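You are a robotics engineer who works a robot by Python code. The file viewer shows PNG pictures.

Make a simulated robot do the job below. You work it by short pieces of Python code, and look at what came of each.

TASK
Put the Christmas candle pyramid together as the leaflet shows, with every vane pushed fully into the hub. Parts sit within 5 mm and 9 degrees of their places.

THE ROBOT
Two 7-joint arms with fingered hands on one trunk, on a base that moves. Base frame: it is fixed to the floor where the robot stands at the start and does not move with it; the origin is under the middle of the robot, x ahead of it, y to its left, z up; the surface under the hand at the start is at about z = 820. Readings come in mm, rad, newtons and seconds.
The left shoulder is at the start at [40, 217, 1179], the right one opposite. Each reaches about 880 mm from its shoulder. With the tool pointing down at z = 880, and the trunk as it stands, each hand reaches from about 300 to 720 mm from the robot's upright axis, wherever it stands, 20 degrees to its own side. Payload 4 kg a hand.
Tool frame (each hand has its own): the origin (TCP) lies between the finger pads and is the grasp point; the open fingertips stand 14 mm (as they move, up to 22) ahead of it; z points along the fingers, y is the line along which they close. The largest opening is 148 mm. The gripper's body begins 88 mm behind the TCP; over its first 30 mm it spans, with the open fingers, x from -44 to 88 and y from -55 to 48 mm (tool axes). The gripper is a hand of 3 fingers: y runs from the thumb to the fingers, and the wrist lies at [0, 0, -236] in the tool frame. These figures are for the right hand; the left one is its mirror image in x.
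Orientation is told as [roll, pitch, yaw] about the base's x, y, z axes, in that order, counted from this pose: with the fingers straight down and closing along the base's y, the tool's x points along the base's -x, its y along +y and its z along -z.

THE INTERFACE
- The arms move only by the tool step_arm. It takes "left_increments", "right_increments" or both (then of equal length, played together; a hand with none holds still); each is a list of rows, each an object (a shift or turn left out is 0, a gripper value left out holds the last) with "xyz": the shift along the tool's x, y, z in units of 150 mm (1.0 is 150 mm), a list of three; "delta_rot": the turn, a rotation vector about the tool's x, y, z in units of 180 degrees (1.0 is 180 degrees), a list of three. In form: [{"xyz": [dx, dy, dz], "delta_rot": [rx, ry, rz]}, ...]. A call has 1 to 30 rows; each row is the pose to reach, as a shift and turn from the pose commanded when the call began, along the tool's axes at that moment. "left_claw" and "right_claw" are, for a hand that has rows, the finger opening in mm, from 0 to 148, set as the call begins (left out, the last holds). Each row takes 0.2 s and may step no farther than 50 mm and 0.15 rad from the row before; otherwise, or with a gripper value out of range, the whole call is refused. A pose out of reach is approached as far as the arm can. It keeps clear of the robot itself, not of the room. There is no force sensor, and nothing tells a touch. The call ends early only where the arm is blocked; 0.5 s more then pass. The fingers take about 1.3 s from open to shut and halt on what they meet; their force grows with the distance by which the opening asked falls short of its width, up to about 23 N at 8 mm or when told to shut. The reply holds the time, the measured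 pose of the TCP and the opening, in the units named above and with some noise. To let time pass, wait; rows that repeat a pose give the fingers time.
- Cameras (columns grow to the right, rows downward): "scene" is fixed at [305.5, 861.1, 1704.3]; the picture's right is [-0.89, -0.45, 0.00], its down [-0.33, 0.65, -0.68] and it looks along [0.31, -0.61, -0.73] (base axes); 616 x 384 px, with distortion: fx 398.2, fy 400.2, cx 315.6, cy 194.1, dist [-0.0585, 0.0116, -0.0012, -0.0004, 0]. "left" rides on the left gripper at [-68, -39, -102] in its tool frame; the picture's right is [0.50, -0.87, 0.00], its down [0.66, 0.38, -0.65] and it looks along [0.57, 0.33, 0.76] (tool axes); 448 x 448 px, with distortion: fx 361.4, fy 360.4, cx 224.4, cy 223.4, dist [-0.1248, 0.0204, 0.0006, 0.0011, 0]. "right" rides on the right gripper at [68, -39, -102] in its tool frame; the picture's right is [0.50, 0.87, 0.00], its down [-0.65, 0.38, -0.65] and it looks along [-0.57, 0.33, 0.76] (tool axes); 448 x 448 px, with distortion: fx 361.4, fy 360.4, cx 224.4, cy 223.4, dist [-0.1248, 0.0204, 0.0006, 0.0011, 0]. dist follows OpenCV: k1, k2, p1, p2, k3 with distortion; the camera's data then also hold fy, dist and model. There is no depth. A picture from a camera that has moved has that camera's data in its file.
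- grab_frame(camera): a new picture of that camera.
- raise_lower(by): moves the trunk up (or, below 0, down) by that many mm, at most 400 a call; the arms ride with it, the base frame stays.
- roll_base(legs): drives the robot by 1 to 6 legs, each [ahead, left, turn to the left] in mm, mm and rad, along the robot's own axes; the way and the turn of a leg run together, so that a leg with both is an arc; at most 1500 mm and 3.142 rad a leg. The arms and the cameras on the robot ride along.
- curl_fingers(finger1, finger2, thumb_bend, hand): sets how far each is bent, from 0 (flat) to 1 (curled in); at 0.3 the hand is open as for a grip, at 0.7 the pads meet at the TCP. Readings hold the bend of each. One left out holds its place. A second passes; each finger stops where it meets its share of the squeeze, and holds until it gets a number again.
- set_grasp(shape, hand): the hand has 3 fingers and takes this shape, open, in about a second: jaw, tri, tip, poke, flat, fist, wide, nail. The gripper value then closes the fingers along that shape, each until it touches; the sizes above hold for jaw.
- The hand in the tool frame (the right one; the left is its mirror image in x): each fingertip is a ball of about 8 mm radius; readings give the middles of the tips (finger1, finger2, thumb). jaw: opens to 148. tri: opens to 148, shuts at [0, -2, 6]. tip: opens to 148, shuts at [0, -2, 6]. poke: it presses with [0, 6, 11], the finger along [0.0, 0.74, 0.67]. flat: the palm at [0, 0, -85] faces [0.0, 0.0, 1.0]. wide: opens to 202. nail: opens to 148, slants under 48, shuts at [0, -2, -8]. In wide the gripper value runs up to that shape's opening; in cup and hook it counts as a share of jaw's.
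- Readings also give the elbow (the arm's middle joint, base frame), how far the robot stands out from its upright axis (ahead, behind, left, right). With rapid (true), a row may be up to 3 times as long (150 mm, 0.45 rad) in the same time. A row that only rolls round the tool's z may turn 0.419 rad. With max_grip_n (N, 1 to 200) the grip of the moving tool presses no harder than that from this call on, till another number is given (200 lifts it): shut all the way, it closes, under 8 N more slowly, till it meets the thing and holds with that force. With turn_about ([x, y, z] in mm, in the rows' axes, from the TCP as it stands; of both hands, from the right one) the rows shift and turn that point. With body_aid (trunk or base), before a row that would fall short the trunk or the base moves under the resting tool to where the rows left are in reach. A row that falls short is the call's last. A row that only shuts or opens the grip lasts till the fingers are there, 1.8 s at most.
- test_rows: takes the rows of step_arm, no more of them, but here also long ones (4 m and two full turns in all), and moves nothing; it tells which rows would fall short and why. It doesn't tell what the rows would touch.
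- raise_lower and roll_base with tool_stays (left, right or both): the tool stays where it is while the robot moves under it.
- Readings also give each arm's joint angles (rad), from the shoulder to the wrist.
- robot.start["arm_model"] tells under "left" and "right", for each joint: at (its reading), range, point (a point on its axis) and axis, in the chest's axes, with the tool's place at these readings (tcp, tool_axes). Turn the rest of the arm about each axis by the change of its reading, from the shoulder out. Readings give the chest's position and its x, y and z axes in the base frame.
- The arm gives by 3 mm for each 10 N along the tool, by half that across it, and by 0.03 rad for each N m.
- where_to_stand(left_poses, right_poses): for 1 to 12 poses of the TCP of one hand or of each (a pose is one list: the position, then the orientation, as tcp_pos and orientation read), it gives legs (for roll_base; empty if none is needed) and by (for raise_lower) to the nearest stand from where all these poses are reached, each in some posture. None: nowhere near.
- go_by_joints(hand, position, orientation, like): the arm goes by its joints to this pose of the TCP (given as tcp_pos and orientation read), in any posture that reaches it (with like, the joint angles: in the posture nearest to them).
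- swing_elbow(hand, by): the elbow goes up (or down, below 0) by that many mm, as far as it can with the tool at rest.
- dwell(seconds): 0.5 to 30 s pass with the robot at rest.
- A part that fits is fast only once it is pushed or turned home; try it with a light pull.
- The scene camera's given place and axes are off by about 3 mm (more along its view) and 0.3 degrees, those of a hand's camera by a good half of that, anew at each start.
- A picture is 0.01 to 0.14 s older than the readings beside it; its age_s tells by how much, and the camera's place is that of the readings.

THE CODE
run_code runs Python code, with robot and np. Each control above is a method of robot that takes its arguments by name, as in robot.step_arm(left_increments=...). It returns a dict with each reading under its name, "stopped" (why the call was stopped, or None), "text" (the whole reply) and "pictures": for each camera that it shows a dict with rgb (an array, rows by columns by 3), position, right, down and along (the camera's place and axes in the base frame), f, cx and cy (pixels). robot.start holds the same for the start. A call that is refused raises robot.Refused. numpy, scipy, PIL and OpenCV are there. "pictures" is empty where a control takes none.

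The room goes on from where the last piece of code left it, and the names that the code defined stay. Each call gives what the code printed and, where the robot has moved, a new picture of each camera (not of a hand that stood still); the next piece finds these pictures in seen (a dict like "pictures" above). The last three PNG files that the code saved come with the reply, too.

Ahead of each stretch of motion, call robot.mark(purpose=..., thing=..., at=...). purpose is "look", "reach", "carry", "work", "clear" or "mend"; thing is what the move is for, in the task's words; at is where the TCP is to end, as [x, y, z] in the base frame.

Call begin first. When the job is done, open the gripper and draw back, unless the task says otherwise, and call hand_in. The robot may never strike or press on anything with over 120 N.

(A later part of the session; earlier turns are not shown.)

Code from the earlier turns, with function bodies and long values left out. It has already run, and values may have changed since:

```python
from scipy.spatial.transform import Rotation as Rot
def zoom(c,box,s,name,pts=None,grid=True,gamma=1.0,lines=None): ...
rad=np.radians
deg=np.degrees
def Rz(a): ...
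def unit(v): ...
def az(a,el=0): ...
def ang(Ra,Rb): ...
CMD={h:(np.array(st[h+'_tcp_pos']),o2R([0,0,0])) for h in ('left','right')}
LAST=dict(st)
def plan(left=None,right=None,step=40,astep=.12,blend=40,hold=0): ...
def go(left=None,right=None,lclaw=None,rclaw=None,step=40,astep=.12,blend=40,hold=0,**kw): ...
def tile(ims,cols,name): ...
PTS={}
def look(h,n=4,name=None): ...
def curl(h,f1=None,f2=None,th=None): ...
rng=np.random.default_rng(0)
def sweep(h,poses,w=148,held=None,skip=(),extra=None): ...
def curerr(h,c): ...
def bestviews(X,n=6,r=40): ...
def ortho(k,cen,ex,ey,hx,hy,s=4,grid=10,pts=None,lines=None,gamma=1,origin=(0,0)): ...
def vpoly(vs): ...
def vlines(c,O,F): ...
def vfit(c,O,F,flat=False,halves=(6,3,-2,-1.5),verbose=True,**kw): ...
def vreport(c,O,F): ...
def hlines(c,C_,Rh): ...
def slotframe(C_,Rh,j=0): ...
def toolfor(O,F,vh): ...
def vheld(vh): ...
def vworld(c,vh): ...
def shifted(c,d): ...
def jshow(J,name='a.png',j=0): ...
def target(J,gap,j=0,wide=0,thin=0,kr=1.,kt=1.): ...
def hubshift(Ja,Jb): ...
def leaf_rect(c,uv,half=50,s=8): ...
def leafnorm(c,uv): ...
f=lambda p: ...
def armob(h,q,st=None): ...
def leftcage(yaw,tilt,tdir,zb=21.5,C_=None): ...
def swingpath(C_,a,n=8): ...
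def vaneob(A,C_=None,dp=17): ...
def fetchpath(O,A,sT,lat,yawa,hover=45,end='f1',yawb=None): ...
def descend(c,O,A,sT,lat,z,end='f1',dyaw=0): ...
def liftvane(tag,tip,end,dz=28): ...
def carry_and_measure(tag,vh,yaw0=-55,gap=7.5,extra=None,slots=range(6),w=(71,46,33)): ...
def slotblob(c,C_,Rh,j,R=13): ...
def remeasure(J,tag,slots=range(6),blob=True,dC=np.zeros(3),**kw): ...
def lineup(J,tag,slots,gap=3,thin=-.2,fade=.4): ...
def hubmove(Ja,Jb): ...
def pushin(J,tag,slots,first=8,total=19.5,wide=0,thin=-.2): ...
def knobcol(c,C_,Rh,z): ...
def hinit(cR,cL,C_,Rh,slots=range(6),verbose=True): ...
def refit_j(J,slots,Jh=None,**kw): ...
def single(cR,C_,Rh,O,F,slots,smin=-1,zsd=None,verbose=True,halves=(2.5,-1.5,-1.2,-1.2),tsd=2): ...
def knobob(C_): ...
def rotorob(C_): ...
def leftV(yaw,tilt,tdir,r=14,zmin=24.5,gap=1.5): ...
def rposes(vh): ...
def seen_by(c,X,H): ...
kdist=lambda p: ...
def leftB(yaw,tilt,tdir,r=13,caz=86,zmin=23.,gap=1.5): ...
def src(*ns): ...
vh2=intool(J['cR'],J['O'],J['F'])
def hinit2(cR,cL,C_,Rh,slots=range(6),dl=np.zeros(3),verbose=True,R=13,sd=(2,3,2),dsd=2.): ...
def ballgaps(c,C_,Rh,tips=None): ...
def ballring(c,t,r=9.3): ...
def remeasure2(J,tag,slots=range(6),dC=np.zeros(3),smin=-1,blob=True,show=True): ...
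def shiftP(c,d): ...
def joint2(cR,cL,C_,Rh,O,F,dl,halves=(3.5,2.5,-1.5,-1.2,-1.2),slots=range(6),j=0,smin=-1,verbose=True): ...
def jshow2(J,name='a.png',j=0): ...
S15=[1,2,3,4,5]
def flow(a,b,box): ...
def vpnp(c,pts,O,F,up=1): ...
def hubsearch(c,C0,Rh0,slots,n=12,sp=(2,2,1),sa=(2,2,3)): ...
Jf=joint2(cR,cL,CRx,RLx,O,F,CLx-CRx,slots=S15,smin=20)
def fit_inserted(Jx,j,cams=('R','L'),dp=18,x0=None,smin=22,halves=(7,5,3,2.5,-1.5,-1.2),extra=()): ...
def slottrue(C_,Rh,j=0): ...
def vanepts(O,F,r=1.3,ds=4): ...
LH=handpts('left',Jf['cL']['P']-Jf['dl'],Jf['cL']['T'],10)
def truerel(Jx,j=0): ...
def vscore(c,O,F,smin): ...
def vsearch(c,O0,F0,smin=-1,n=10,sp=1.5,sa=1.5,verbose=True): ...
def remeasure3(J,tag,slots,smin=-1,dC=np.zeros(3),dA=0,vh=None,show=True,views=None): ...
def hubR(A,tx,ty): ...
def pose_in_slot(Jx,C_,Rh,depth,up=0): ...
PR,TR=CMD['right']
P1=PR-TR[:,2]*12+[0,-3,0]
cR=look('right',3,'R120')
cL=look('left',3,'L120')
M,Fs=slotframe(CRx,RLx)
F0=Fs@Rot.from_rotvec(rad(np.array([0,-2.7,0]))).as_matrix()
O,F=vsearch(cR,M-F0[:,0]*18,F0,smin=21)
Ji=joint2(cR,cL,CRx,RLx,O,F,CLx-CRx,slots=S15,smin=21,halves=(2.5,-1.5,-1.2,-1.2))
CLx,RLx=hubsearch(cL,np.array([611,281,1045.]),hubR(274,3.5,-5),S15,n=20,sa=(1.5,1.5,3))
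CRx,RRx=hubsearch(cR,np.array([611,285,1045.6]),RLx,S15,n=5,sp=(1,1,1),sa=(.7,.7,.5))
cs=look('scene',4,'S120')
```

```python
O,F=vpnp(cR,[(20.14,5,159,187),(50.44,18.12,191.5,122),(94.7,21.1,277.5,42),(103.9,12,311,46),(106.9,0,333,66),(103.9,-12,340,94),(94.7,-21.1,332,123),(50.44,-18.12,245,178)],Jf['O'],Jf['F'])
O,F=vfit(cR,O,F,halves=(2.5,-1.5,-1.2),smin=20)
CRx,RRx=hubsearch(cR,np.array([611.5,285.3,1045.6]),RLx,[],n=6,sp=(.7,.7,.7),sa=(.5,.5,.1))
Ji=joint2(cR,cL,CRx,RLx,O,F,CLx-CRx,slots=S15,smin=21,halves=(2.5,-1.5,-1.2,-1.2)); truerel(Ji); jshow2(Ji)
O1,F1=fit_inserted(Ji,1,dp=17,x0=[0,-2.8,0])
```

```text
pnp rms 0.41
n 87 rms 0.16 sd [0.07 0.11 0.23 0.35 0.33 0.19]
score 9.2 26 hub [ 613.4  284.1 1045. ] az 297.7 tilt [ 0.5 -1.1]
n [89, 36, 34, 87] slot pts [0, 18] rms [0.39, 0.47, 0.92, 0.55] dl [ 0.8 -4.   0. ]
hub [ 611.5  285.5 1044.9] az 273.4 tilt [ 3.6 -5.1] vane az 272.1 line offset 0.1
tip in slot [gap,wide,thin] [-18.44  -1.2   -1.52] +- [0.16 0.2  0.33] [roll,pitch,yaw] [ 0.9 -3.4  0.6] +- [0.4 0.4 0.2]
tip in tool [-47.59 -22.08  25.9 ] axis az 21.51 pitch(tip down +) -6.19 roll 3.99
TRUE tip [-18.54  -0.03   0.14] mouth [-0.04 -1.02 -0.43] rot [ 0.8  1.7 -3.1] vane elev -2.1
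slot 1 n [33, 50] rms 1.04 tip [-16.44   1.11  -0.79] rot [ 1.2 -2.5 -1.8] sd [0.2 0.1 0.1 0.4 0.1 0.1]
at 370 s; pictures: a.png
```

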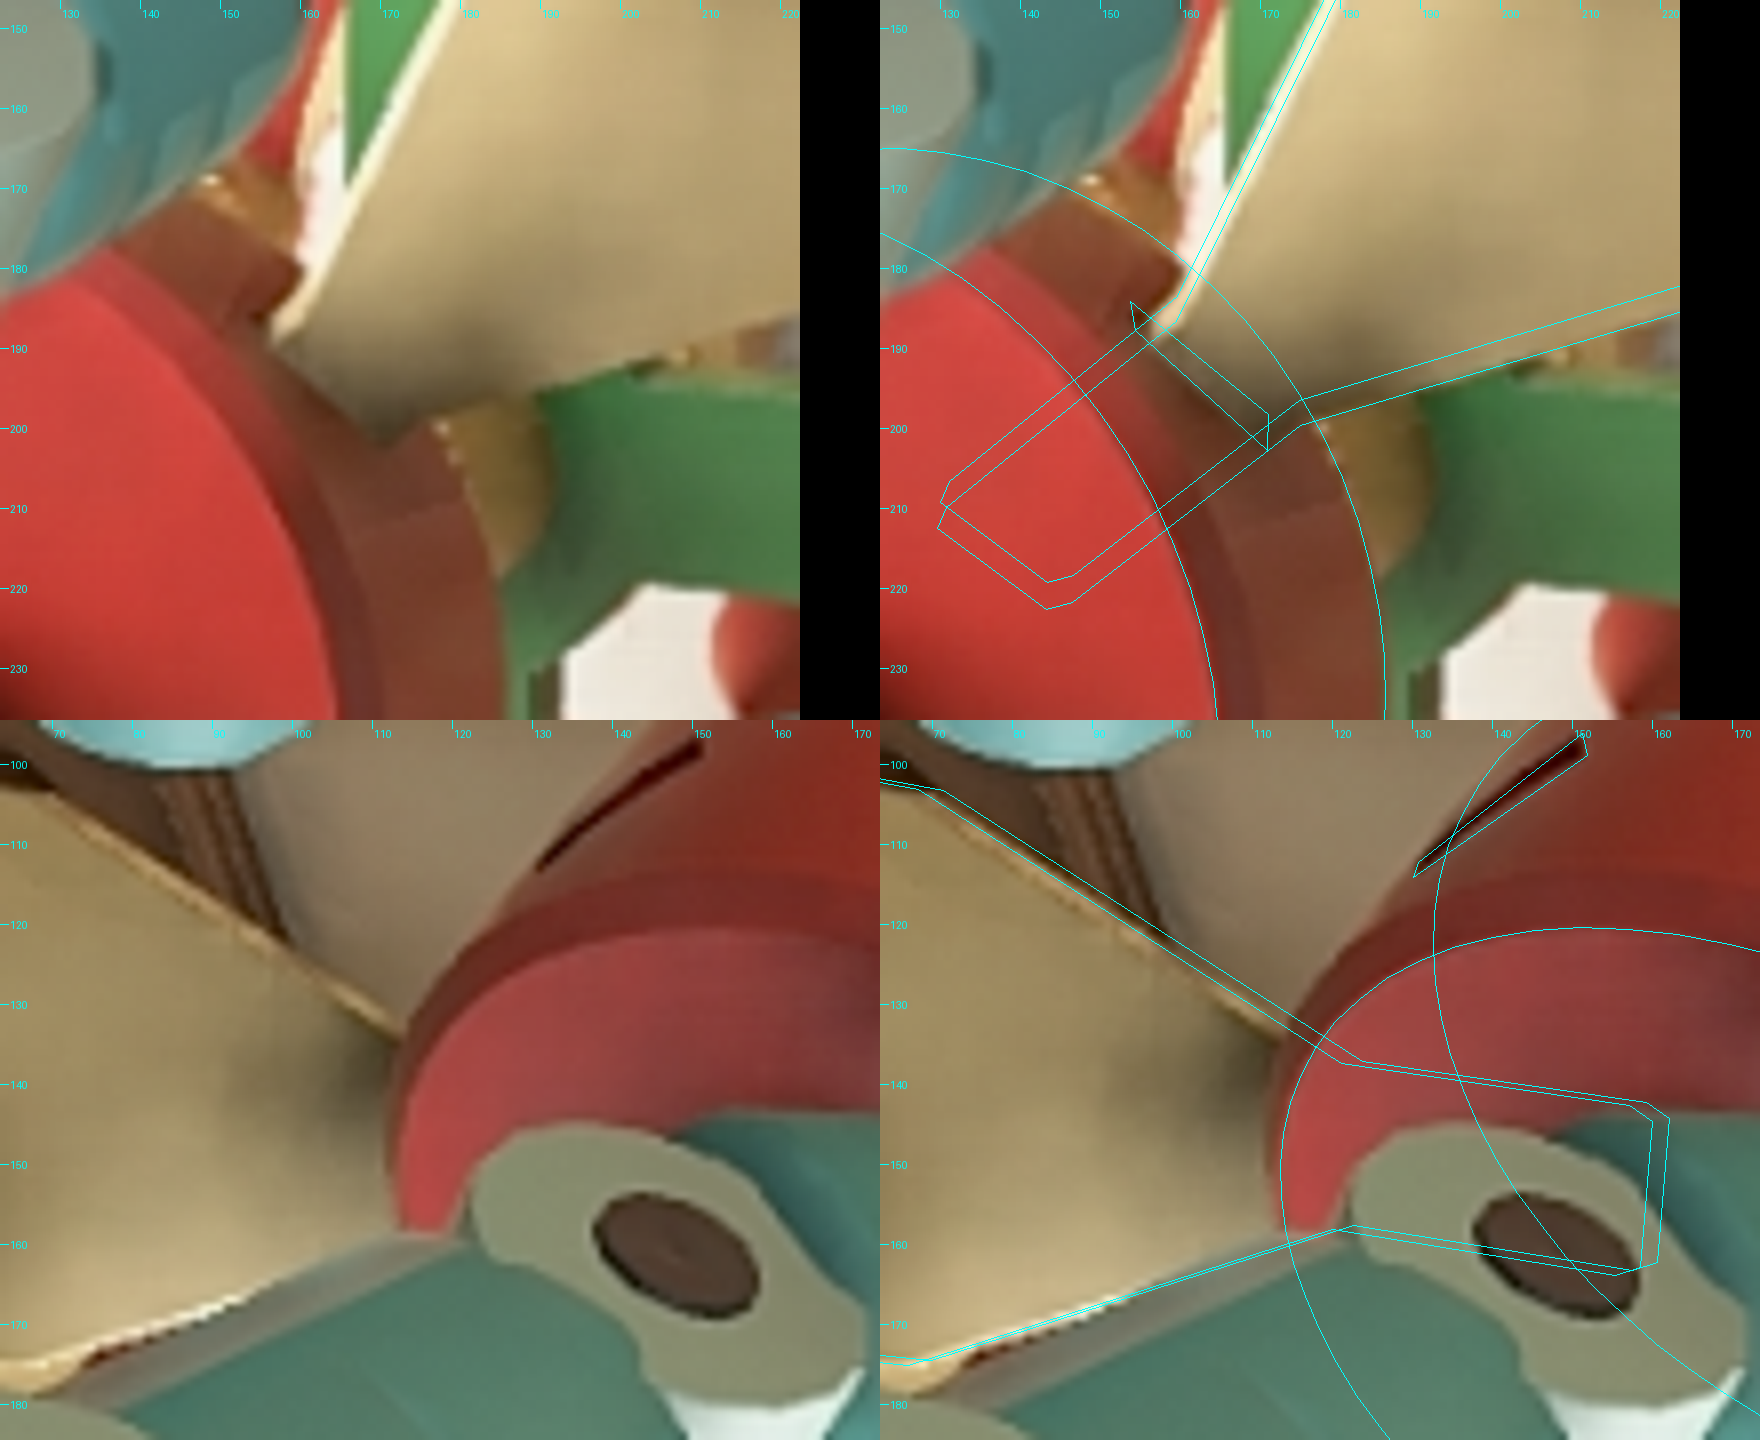

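```python
nL=unit(np.cross(np.array([719,727,0.])-[766,316,0],az(6.5,57))); p0L=np.array([766.4,316.2,821.5]); exL=unit(np.array([766,316,0.])-[719,727,0]); eyL=az(6.5,57)
cenL=p0L-exL*150+eyL*110
ortho('L111',cenL,exL,eyL,170,120,5,grid=20).save('a.png')
Xf=p0L-exL*160+eyL*45
print(bestviews(Xf,16))
```

```text
[(383, 'L31', [397.0, 234.0]), (384, 'R67', [28.0, 258.0]), (387, 'R45', [242.0, 358.0]), (391, 'R44', [240.0, 347.0]), (392, 'R38', [207.0, 344.0]), (394, 'R66', [35.0, 246.0]), (395, 'R37', [210.0, 334.0]), (397, 'R17', [148.0, 98.0]), (397, 'R18', [150.0, 98.0]), (400, 'R16', [147.0, 108.0]), (401, 'R43', [227.0, 321.0]), (402, 'R36', [214.0, 318.0]), (409, 'R15', [141.0, 115.0]), (410, 'R13', [132.0, 136.0]), (410, 'R14', [140.0, 113.0]), (422, 'R29', [39.0, 214.0])]
at 370 s; pictures: a.png
```

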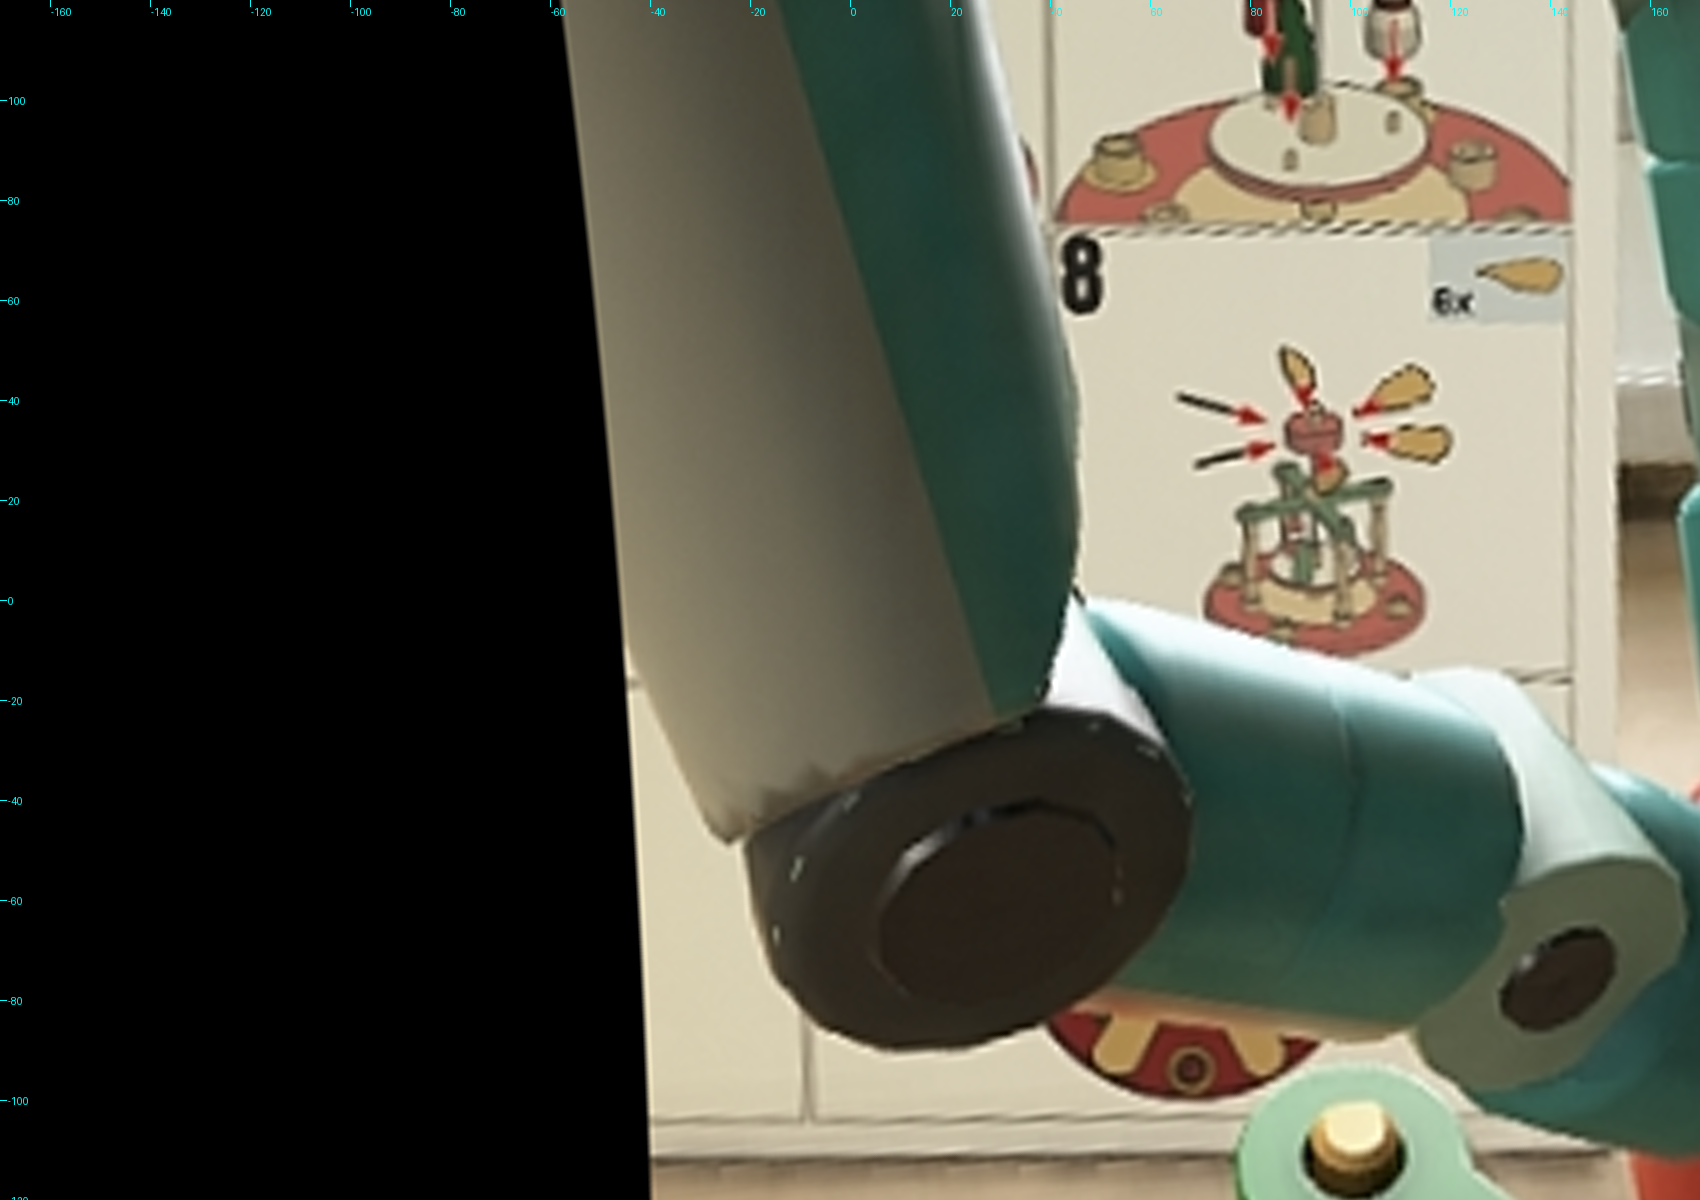

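```python
def flatvh(tip,azd=21.4,pitch=0.):
    x=az(azd,-pitch); y=unit(np.cross([0,0,-1],x)); return np.array(tip,float),np.c_[x,y,np.cross(x,y)]
vhc=flatvh([-62.5,-22.0,6.3],21.4,0.3); print(vhc,vh2[1])
Pg,Tg=toolfor(Ji['O'],Ji['F'],vhc); dP=CMD['right'][0]-Ji['cR']['P']; Tg=Tg@Ji['cR']['T'].T@CMD['right'][1]
print(Pg+dP-CMD['right'][0],deg(Rot.from_matrix(Tg@CMD['right'][1].T).as_rotvec()),curerr('right',Ji['cR']))
W=[(Pg+dP-Tg[:,2]*10,Tg,6),(Pg+dP,Tg,4)]
ps=plan(right=W,astep=.06,blend=3)['right']
exs=dict(v1=vanepts(O1,F1),v2=vanepts(Ji['O'],Ji['F']),LH=LH)
sweep('right',[(P-dP,T) for P,T in ps],[114,55,56],extra=exs)
robot.mark(purpose='mend',thing='vane',at=(Pg+dP).tolist())
go(right=W,astep=.06,blend=3)
cR=look('right',3,'R121'); O,F=vsearch(cR,Ji['O'],Ji['F'],smin=20); vreport(cR,O,F)
print([(F.T@(cR['P']+cR['T']@np.array(t)-O)).round(1) for t in LAST['right_fingertips']])
zoom(cR,(40,60,420,340),4,'b.png',lines=vlines(cR,O,F))
```

```text
(array([-62.5, -22. ,   6.3]), array([[ 0.93,  0.36, -0.  ],
       [ 0.36, -0.93, -0.  ],
       [-0.01,  0.  , -1.  ]])) [[ 0.93  0.36 -0.02]
 [ 0.36 -0.93  0.01]
 [-0.02 -0.02 -1.  ]]
[ 17.03 -15.63 -20.46] [ 5.8  -3.91  3.04] [ 0.17  0.44 -0.74]
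closest [('v2', (np.float64(0.6), 7)), ('hub', (np.float64(15.6), 0)), ('LH', (np.float64(21.8), 0)), ('v1', (np.float64(33.2), 7)), ('shaft', (np.float64(44.6), 0))] of 8
vane score 60.5
tip in tool [-63.05 -22.78   7.1 ] axis az 21.8 pitch(tip down +) -0.25 roll -0.88
[array([133.8,  -8.3,   1.1]), array([ 44.5, -26.3,   1.4]), array([54.1, 34.4,  2.4])]
at 372 s; pictures: scene, right, b.png
```

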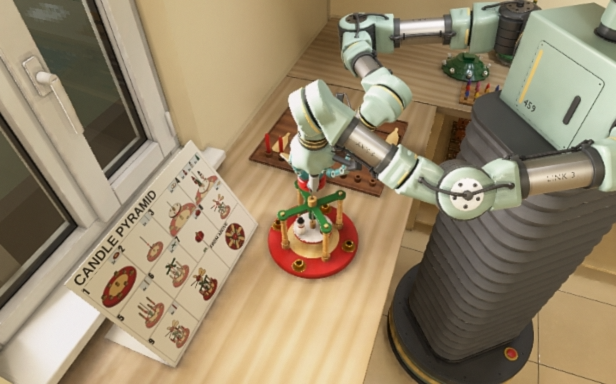

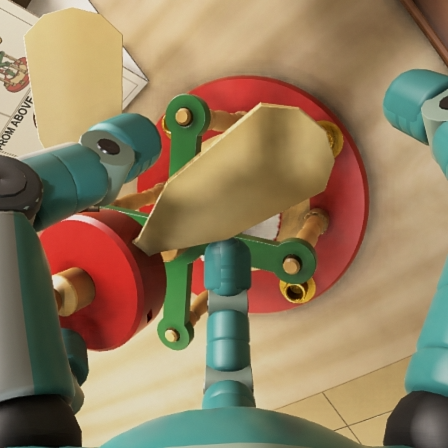

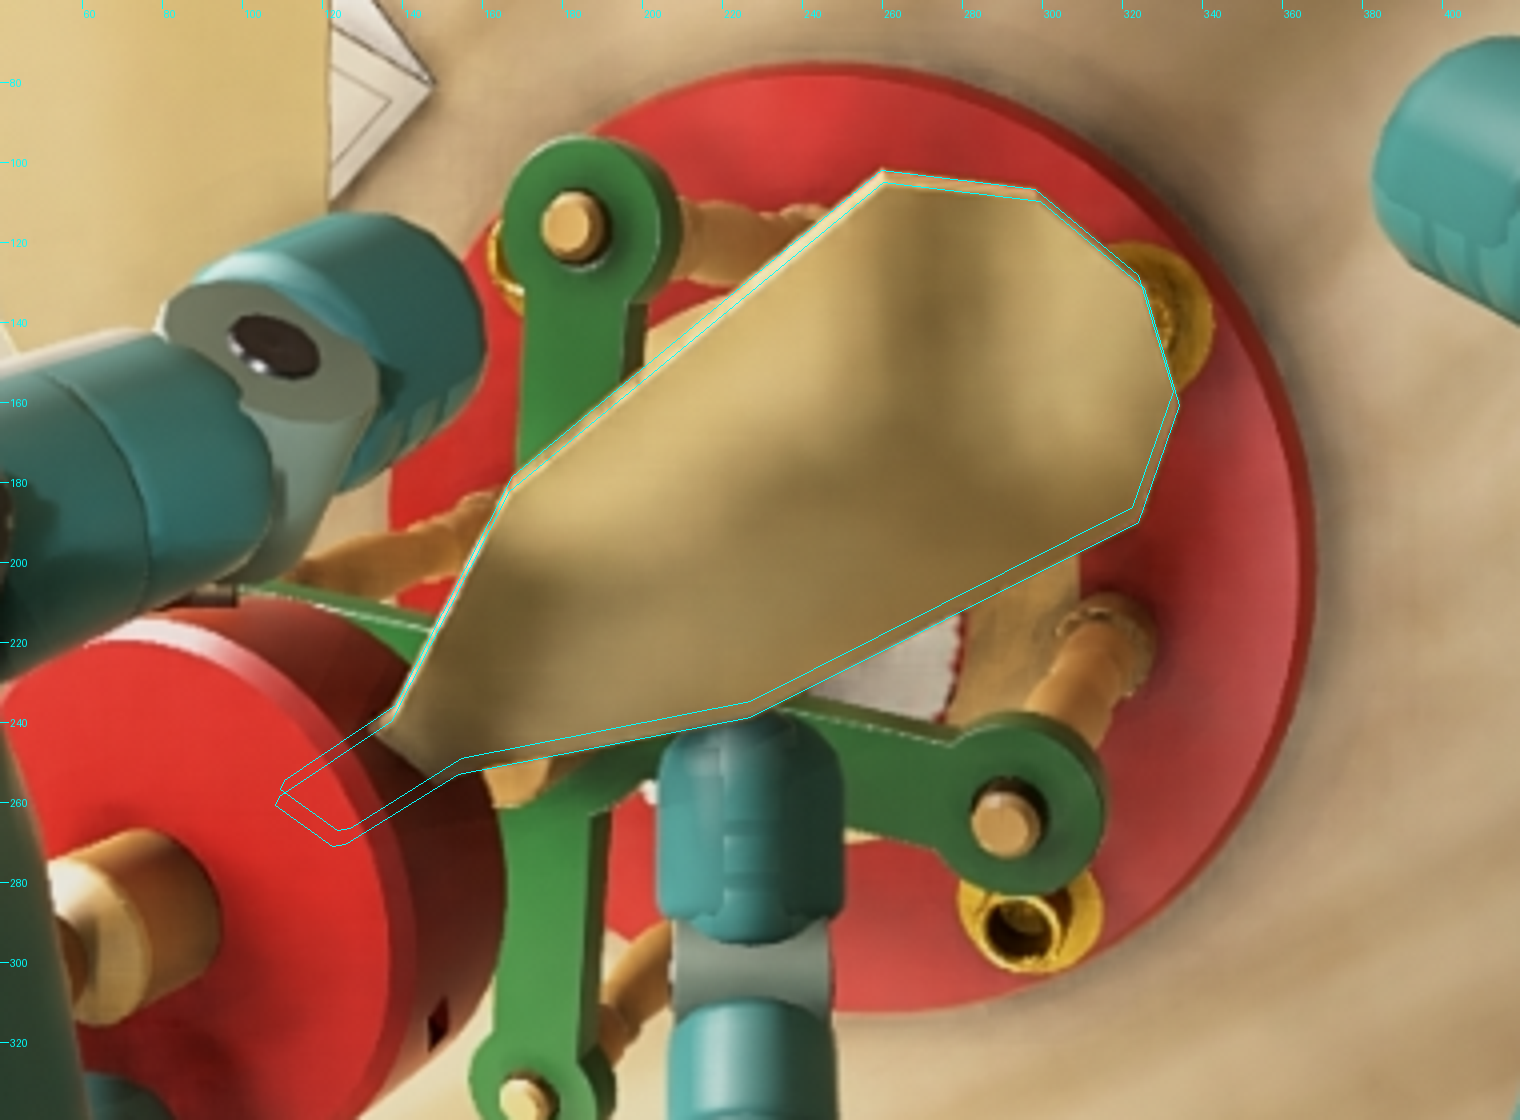

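```python
PR,TR=CMD['right']
robot.mark(purpose='work',thing='vane',at=(PR+TR[:,2]*1.8).tolist())
curl('right',.475,.555,.595)
Cn=Ji['C']; dP=CMD['right'][0]-cR['P']
W=[(PR+TR[:,2]*1.8,TR,3)]+[(P+T[:,2]*1.8,T,10) for P,T in swingpath(Cn+dP,18,3)]
robot.mark(purpose='work',thing='vane',at=W[-1][0].tolist())
go(right=W,astep=.06,blend=3)
Jj=remeasure3(dict(Ji,cR=cR,O=O,F=F),122,S15,smin=21,dA=17)
print([(Jj['F'].T@(Jj['cR']['P']+Jj['cR']['T']@np.array(t)-Jj['O'])).round(1) for t in LAST['right_fingertips']])
```

```text
right width 55.2 [[44.5, 26.0, 6.2], [-31.5, 18.1, 5.5], [0.1, -28.6, 6.2]] [0.47, 0.55, 0.59] t 373.4
vane score 12.0
score 77.5 88 hub [ 613.8  282.5 1044.9] az 282.2 tilt [ 4.9 -4.1]
score 52.1 60 hub [ 613.9  286.4 1046.7] az 294.1 tilt [ 4.3 -4.5]
n [24, 16, 59, 90] slot pts [0, 18] rms [0.85, 0.64, 0.51, 0.47] dl [ 0.3 -4.4 -1.1]
hub [ 613.5  286.9 1046. ] az 282.2 tilt [ 4.8 -4.3] vane az 207.3 line offset 16.0
tip in slot [gap,wide,thin] [52.21 60.89 40.61] +- [0.55 0.35 0.55] [roll,pitch,yaw] [ 77.7   1.9 -91.1] +- [0.3 0.4 0.5]
tip in tool [ 27.15 -42.07 -38.66] axis az 106.66 pitch(tip down +) -47.99 roll 34.53
TRUE tip [59.38 57.37 35.58] mouth [57.95 95.97 80.69] rot [ 74.2   2.6 -97.6] vane elev -80.3
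balls [(149, np.float64(25.5), np.float64(8.8)), (98, np.float64(27.7), np.float64(9.0)), (121, np.float64(19.9), np.float64(23.8))] t 375.4
[array([ 73.7,  31.3, -22.3]), array([82.6,  1.1, 46.7]), array([ 47.2, -24.2,  10.9])]
at 375 s; pictures: scene, right, a.png
```

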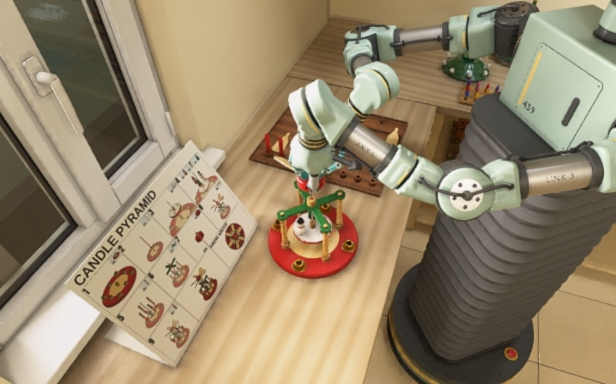

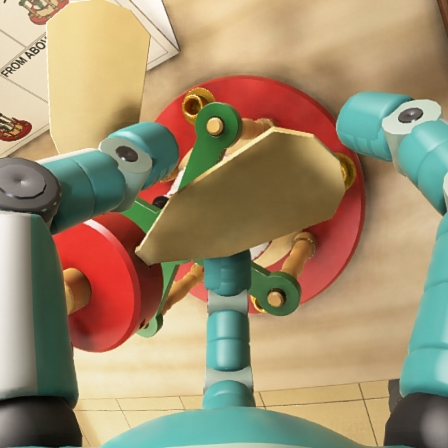

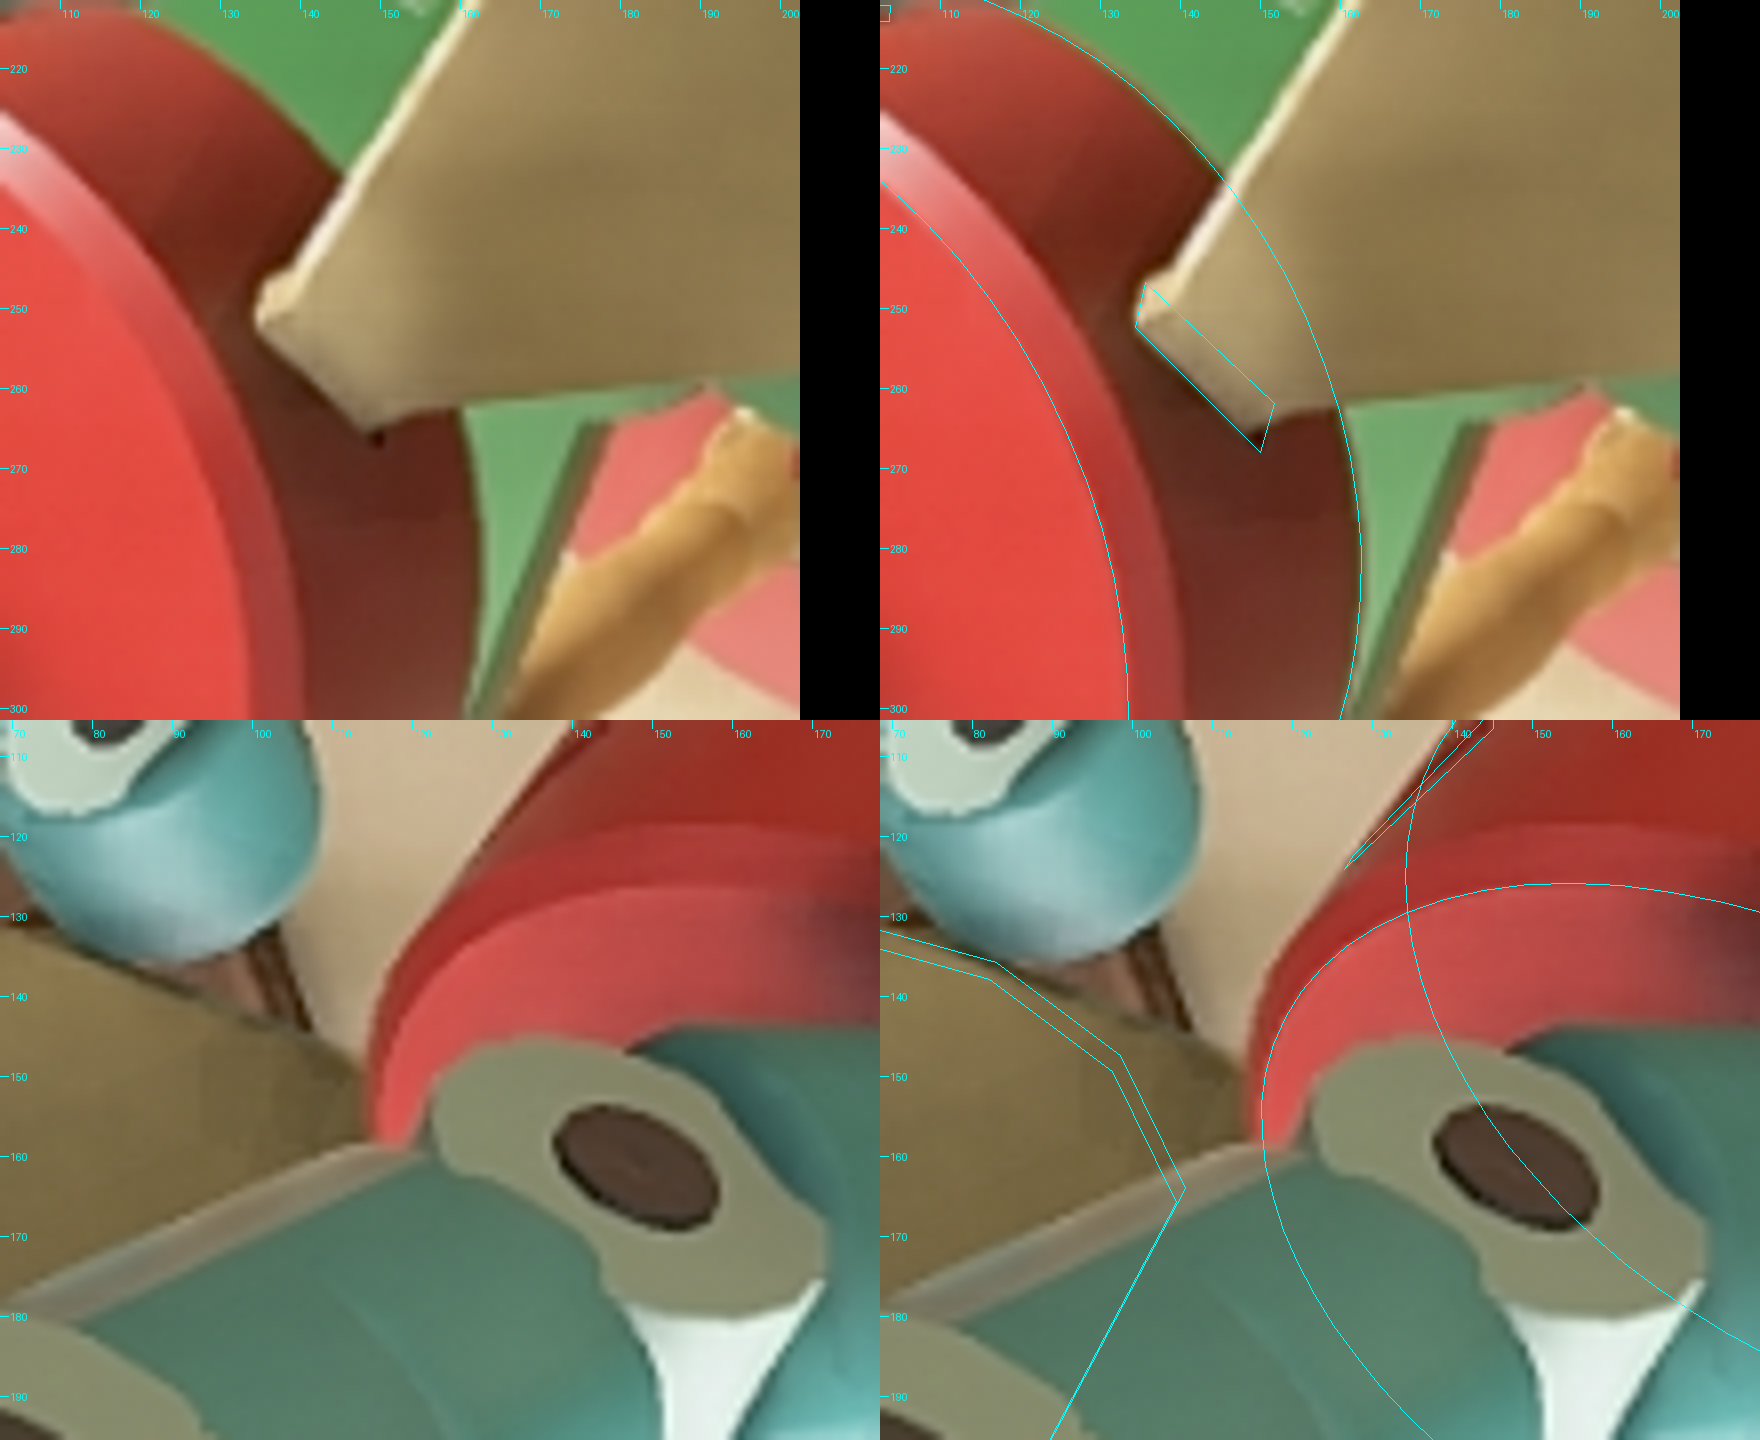

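```python
def remeasure4(J,tag,slots,dp=18,dC=np.zeros(3),dA=0,show=True,views=None,sa=3):
    """for a vane that sits in slot 0"""
    cR,cL=views or (look('right',3,'R%s'%tag),look('left',3,'L%s'%tag))
    CLx,RLx=hubsearch(cL,J['C']+J['dl']+dC,Rz(dA)@J['Rh'],slots,n=14,sa=(1.5,1.5,sa))
    CRx,RRx=hubsearch(cR,CLx-J['dl'],RLx,[],n=5,sp=(1,1,1),sa=(.5,.5,.01))
    if np.linalg.norm(CRx-(CLx-J['dl']))>3: CRx=CLx-J['dl']
    M,Ft=slottrue(CRx,RLx); best=None
    for i in range(16):
        Rr=Rot.from_rotvec(Ft@rad(rng.uniform(-1,1,3)*[2,3,3.5])*(i>0)).as_matrix(); F=Rr@Ft; O=M-F[:,0]*dp+rng.normal(0,.5,3)
        try: O,F=vfit(cR,O,F,halves=((6,4,2.5,-1.5,-1.2),(4,2.5,-1.5,-1.2))[i%2],smin=dp+2,verbose=False)
        except Exception: continue
        sc=vscore(cR,O,F,dp+2)-20*(deg(ang(F,Ft))>12)
        if best is None or sc>best[0]: best=(sc,O,F)
    print('vane score',round(best[0],1))
    Jn=joint2(cR,cL,CRx,RLx,best[1],best[2],CLx-CRx,slots=slots,smin=dp+2,halves=(2.5,-1.5,-1.2,-1.2)); truerel(Jn)
    print('balls',ballgaps(shiftP(cL,Jn['dl']),Jn['C'],Jn['Rh']),'t',LAST['time'])
    print('right tips in vane',[(Jn['F'].T@(cR['P']+cR['T']@np.array(t)-Jn['O'])).round(1).tolist() for t in LAST['right_fingertips']])
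    if show: jshow2(Jn)
    return Jn
Jj=remeasure4(Jj,122,S15,views=(R122,L122))
```

```text
score 77.4 88 hub [ 613.8  282.5 1044.9] az 282.2 tilt [ 4.9 -4.1]
score 49.0 60 hub [ 613.9  286.3 1046.8] az 292.2 tilt [ 4.2 -4.5]
vane score 58.1
n [74, 32, 59, 90] slot pts [0, 18] rms [0.49, 0.34, 0.5, 0.46] dl [ 0.4 -4.5 -1. ]
hub [ 613.4  287.  1045.9] az 282.2 tilt [ 4.9 -4.3] vane az 285.3 line offset -1.1
tip in slot [gap,wide,thin] [-17.63  -0.95  -1.02] +- [0.12 0.18 0.21] [roll,pitch,yaw] [ 0.2 -2.8  5.3] +- [0.3 0.3 0.2]
tip in tool [-63.54 -22.3    4.34] axis az 24.48 pitch(tip down +) 4.24 roll -0.6
TRUE tip [-17.68   0.17   0.57] mouth [-0.02  0.7  -0.16] rot [0.4 2.4 1.7] vane elev -0.1
balls [(149, np.float64(25.4), np.float64(8.7)), (98, np.float64(27.7), np.float64(8.9)), (121, np.float64(19.9), np.float64(23.8))] t 375.4
right tips in vane [[117.2, 0.9, -10.7], [45.7, -23.4, -4.8], [55.0, 32.2, -5.6]]
at 375 s; pictures: a.png
```

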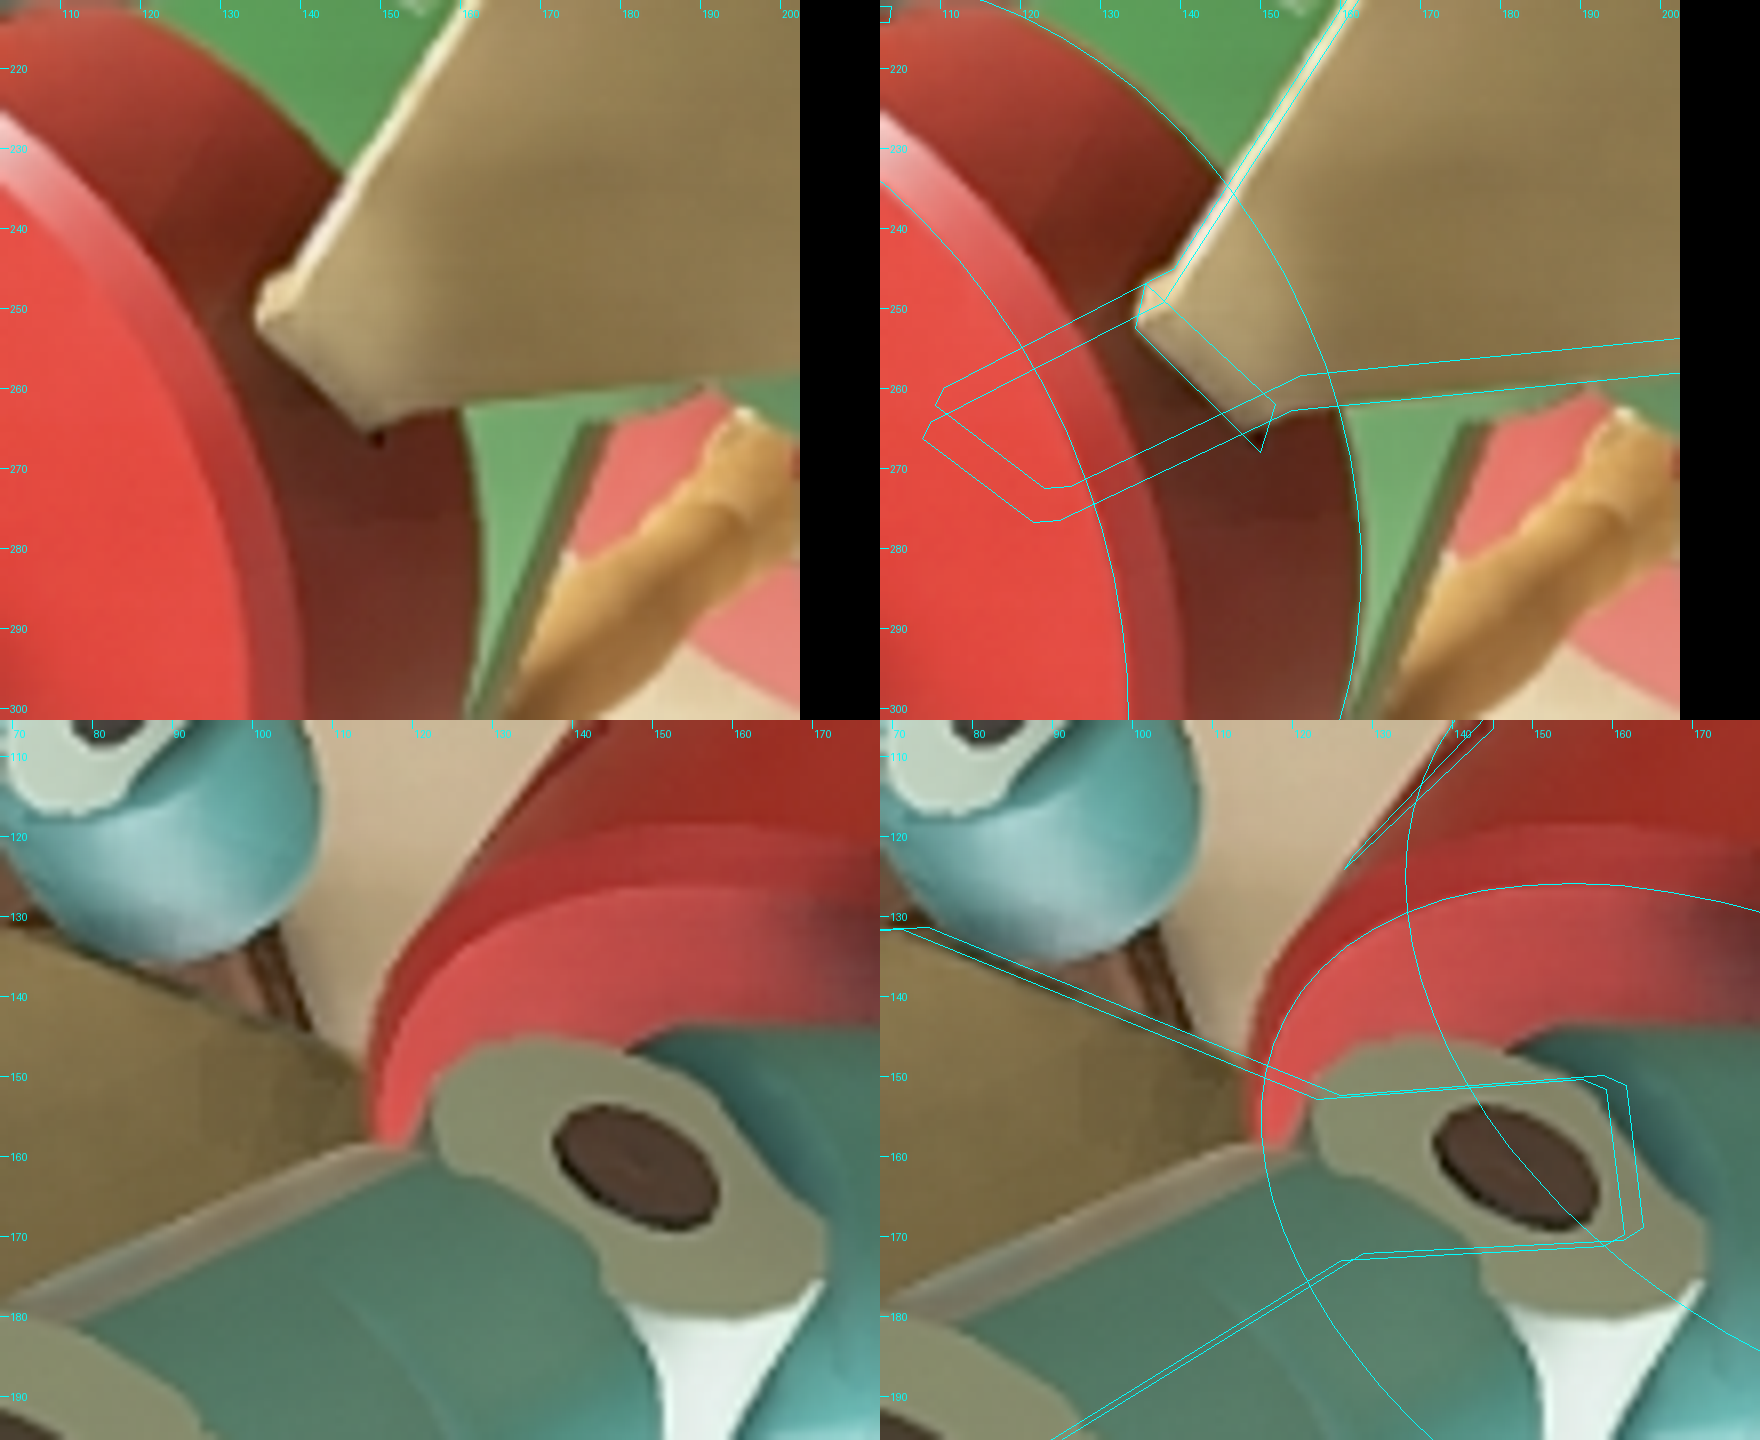

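```python
vhc=flatvh([-62.8,-22.0,5.8],21.6,0.2)
Pg,Tg=toolfor(Jj['O'],Jj['F'],vhc); dP=CMD['right'][0]-Jj['cR']['P']; Tg=Tg@Jj['cR']['T'].T@CMD['right'][1]
print(Pg+dP-CMD['right'][0],deg(Rot.from_matrix(Tg@CMD['right'][1].T).as_rotvec()),curerr('right',Jj['cR']))
print([(Jj['F'].T@(Pg+Tg@np.array(t)-Jj['O'])).round(1).tolist() for t in LAST['right_fingertips']])
robot.mark(purpose='mend',thing='vane',at=(Pg+dP).tolist())
go(right=[(Pg+dP,Tg,2.5)],astep=.03)
Jk=remeasure4(Jj,123,S15,show=False)
zoom(Jk['cR'],(40,60,420,340),4,'b.png',lines=vlines(Jk['cR'],Jk['O'],Jk['F']))
```

```text
[-6.05 -0.94  3.47] [-2.04  0.18 -4.58] [-0.62 -0.42  0.74]
[[116.8, -5.1, -1.0], [43.9, -25.8, 0.1], [56.0, 29.3, -0.5]]
score 75.8 87 hub [ 613.1  282.2 1044.9] az 282.7 tilt [ 4.6 -4.3]
score 50.8 62 hub [ 612.7  285.9 1046. ] az 294.4 tilt [ 3.8 -5. ]
vane score 63.5
n [79, 42, 61, 88] slot pts [0, 18] rms [0.41, 0.26, 0.58, 0.53] dl [ 1.1 -4.5  0.2]
hub [ 612.1  286.7 1044.7] az 282.7 tilt [ 4.6 -4.4] vane az 284.8 line offset -0.8
tip in slot [gap,wide,thin] [-17.57  -0.91  -0.94] +- [0.12 0.17 0.22] [roll,pitch,yaw] [ 0.2 -2.8  4.2] +- [0.3 0.3 0.2]
tip in tool [-62.46 -20.63   4.96] axis az 22.32 pitch(tip down +) 0.07 roll 0.2
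TRUE tip [-17.61   0.2    0.64] mouth [-0.02  0.37 -0.07] rot [0.3 2.3 0.6] vane elev -0.8
balls [(147, np.float64(25.5), np.float64(8.2)), (96, np.float64(27.6), np.float64(9.1)), (120, np.float64(19.9), np.float64(23.6))] t 377.0
right tips in vane [[116.0, -2.6, -1.5], [43.4, -24.1, -0.5], [54.9, 31.1, -1.4]]
at 377 s; pictures: scene, right, b.png
```

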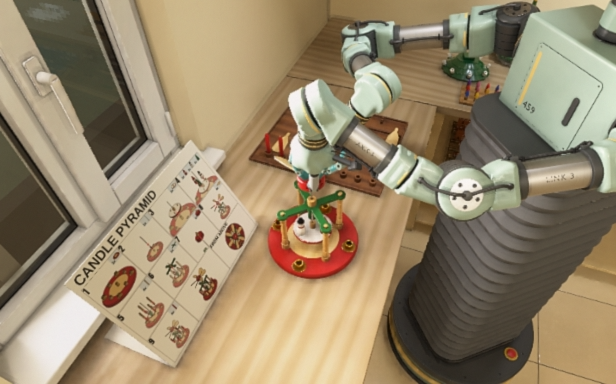

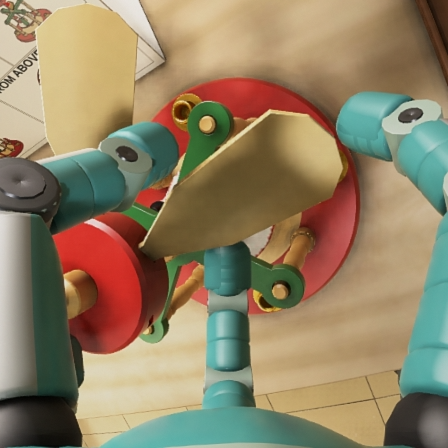

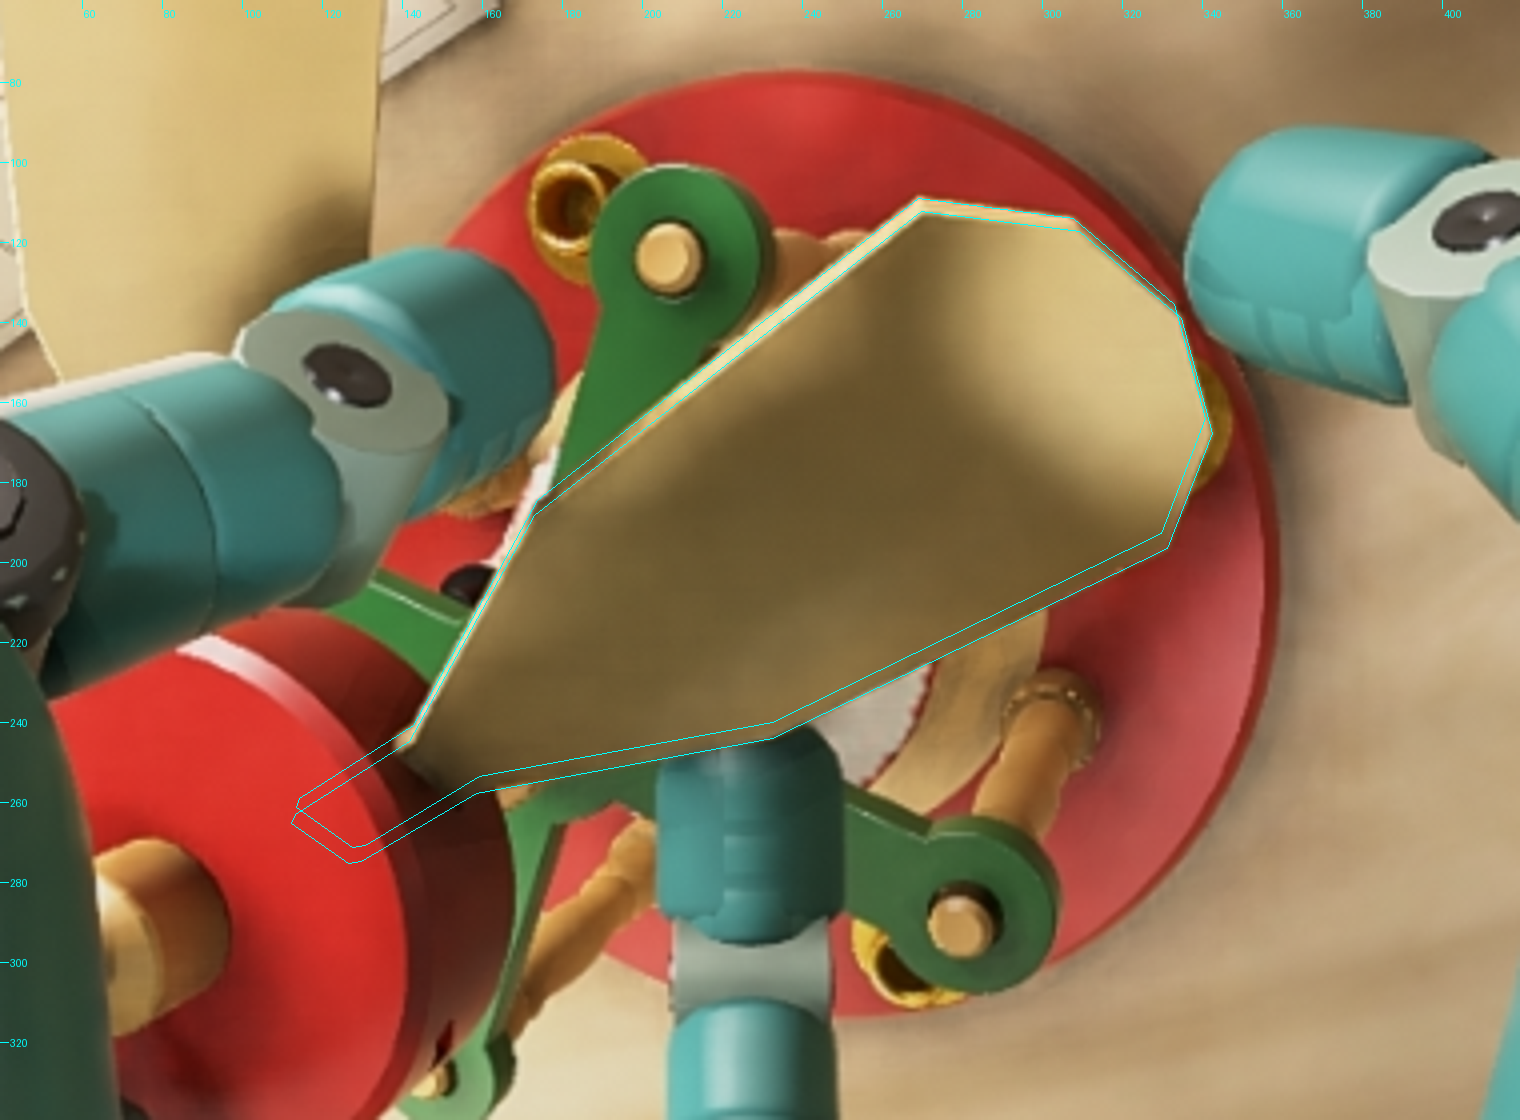

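```python
curl('right',.487,.565,.625)
Jl=remeasure4(Jk,124,S15,show=False)
print([ (Jl['cL']['P']-Jl['dl']+Jl['cL']['T']@np.array(t)).round(1) for t in LAST['left_fingertips']])
zoom(Jl['cR'],(40,60,420,340),4,'b.png',lines=vlines(Jl['cR'],Jl['O'],Jl['F']))
```

```text
right width 48.6 [[42.8, 24.2, 4.9], [-28.8, 16.3, 5.2], [0.0, -23.6, 5.8]] [0.48, 0.56, 0.62] t 378.4
score 73.7 86 hub [ 613.   282.9 1045. ] az 283.6 tilt [ 4.7 -4. ]
score 52.4 66 hub [ 612.8  285.9 1046.6] az 302.8 tilt [ 3.9 -4.6]
vane score 56.4
n [73, 41, 67, 87] slot pts [0, 18] rms [0.5, 0.54, 0.49, 0.49] dl [ 0.7 -3.8 -0.2]
hub [ 612.3  286.8 1045.2] az 283.7 tilt [ 4.6 -4.2] vane az 285.3 line offset -0.6
tip in slot [gap,wide,thin] [-17.72  -0.89  -1.12] +- [0.13 0.2  0.24] [roll,pitch,yaw] [ 0.3 -3.   3.8] +- [0.3 0.3 0.2]
tip in tool [-62.27 -21.4    4.71] axis az 21.78 pitch(tip down +) -0.1 roll 0.25
TRUE tip [-17.77   0.23   0.48] mouth [-0.01  0.3  -0.18] rot [0.3 2.1 0.2] vane elev -0.6
balls [(148, np.float64(25.4), np.float64(7.5)), (96, np.float64(27.6), np.float64(8.2)), (120, np.float64(19.8), np.float64(22.8))] t 378.4
right tips in vane [[114.5, -3.4, 0.0], [45.1, -22.6, -0.3], [57.0, 25.1, -1.1]]
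[array([ 592.5,  299. , 1073.3]), array([ 609.7,  310.7, 1075. ]), array([ 592.4,  320.5, 1069.3])]
at 379 s; pictures: scene, right, b.png
```

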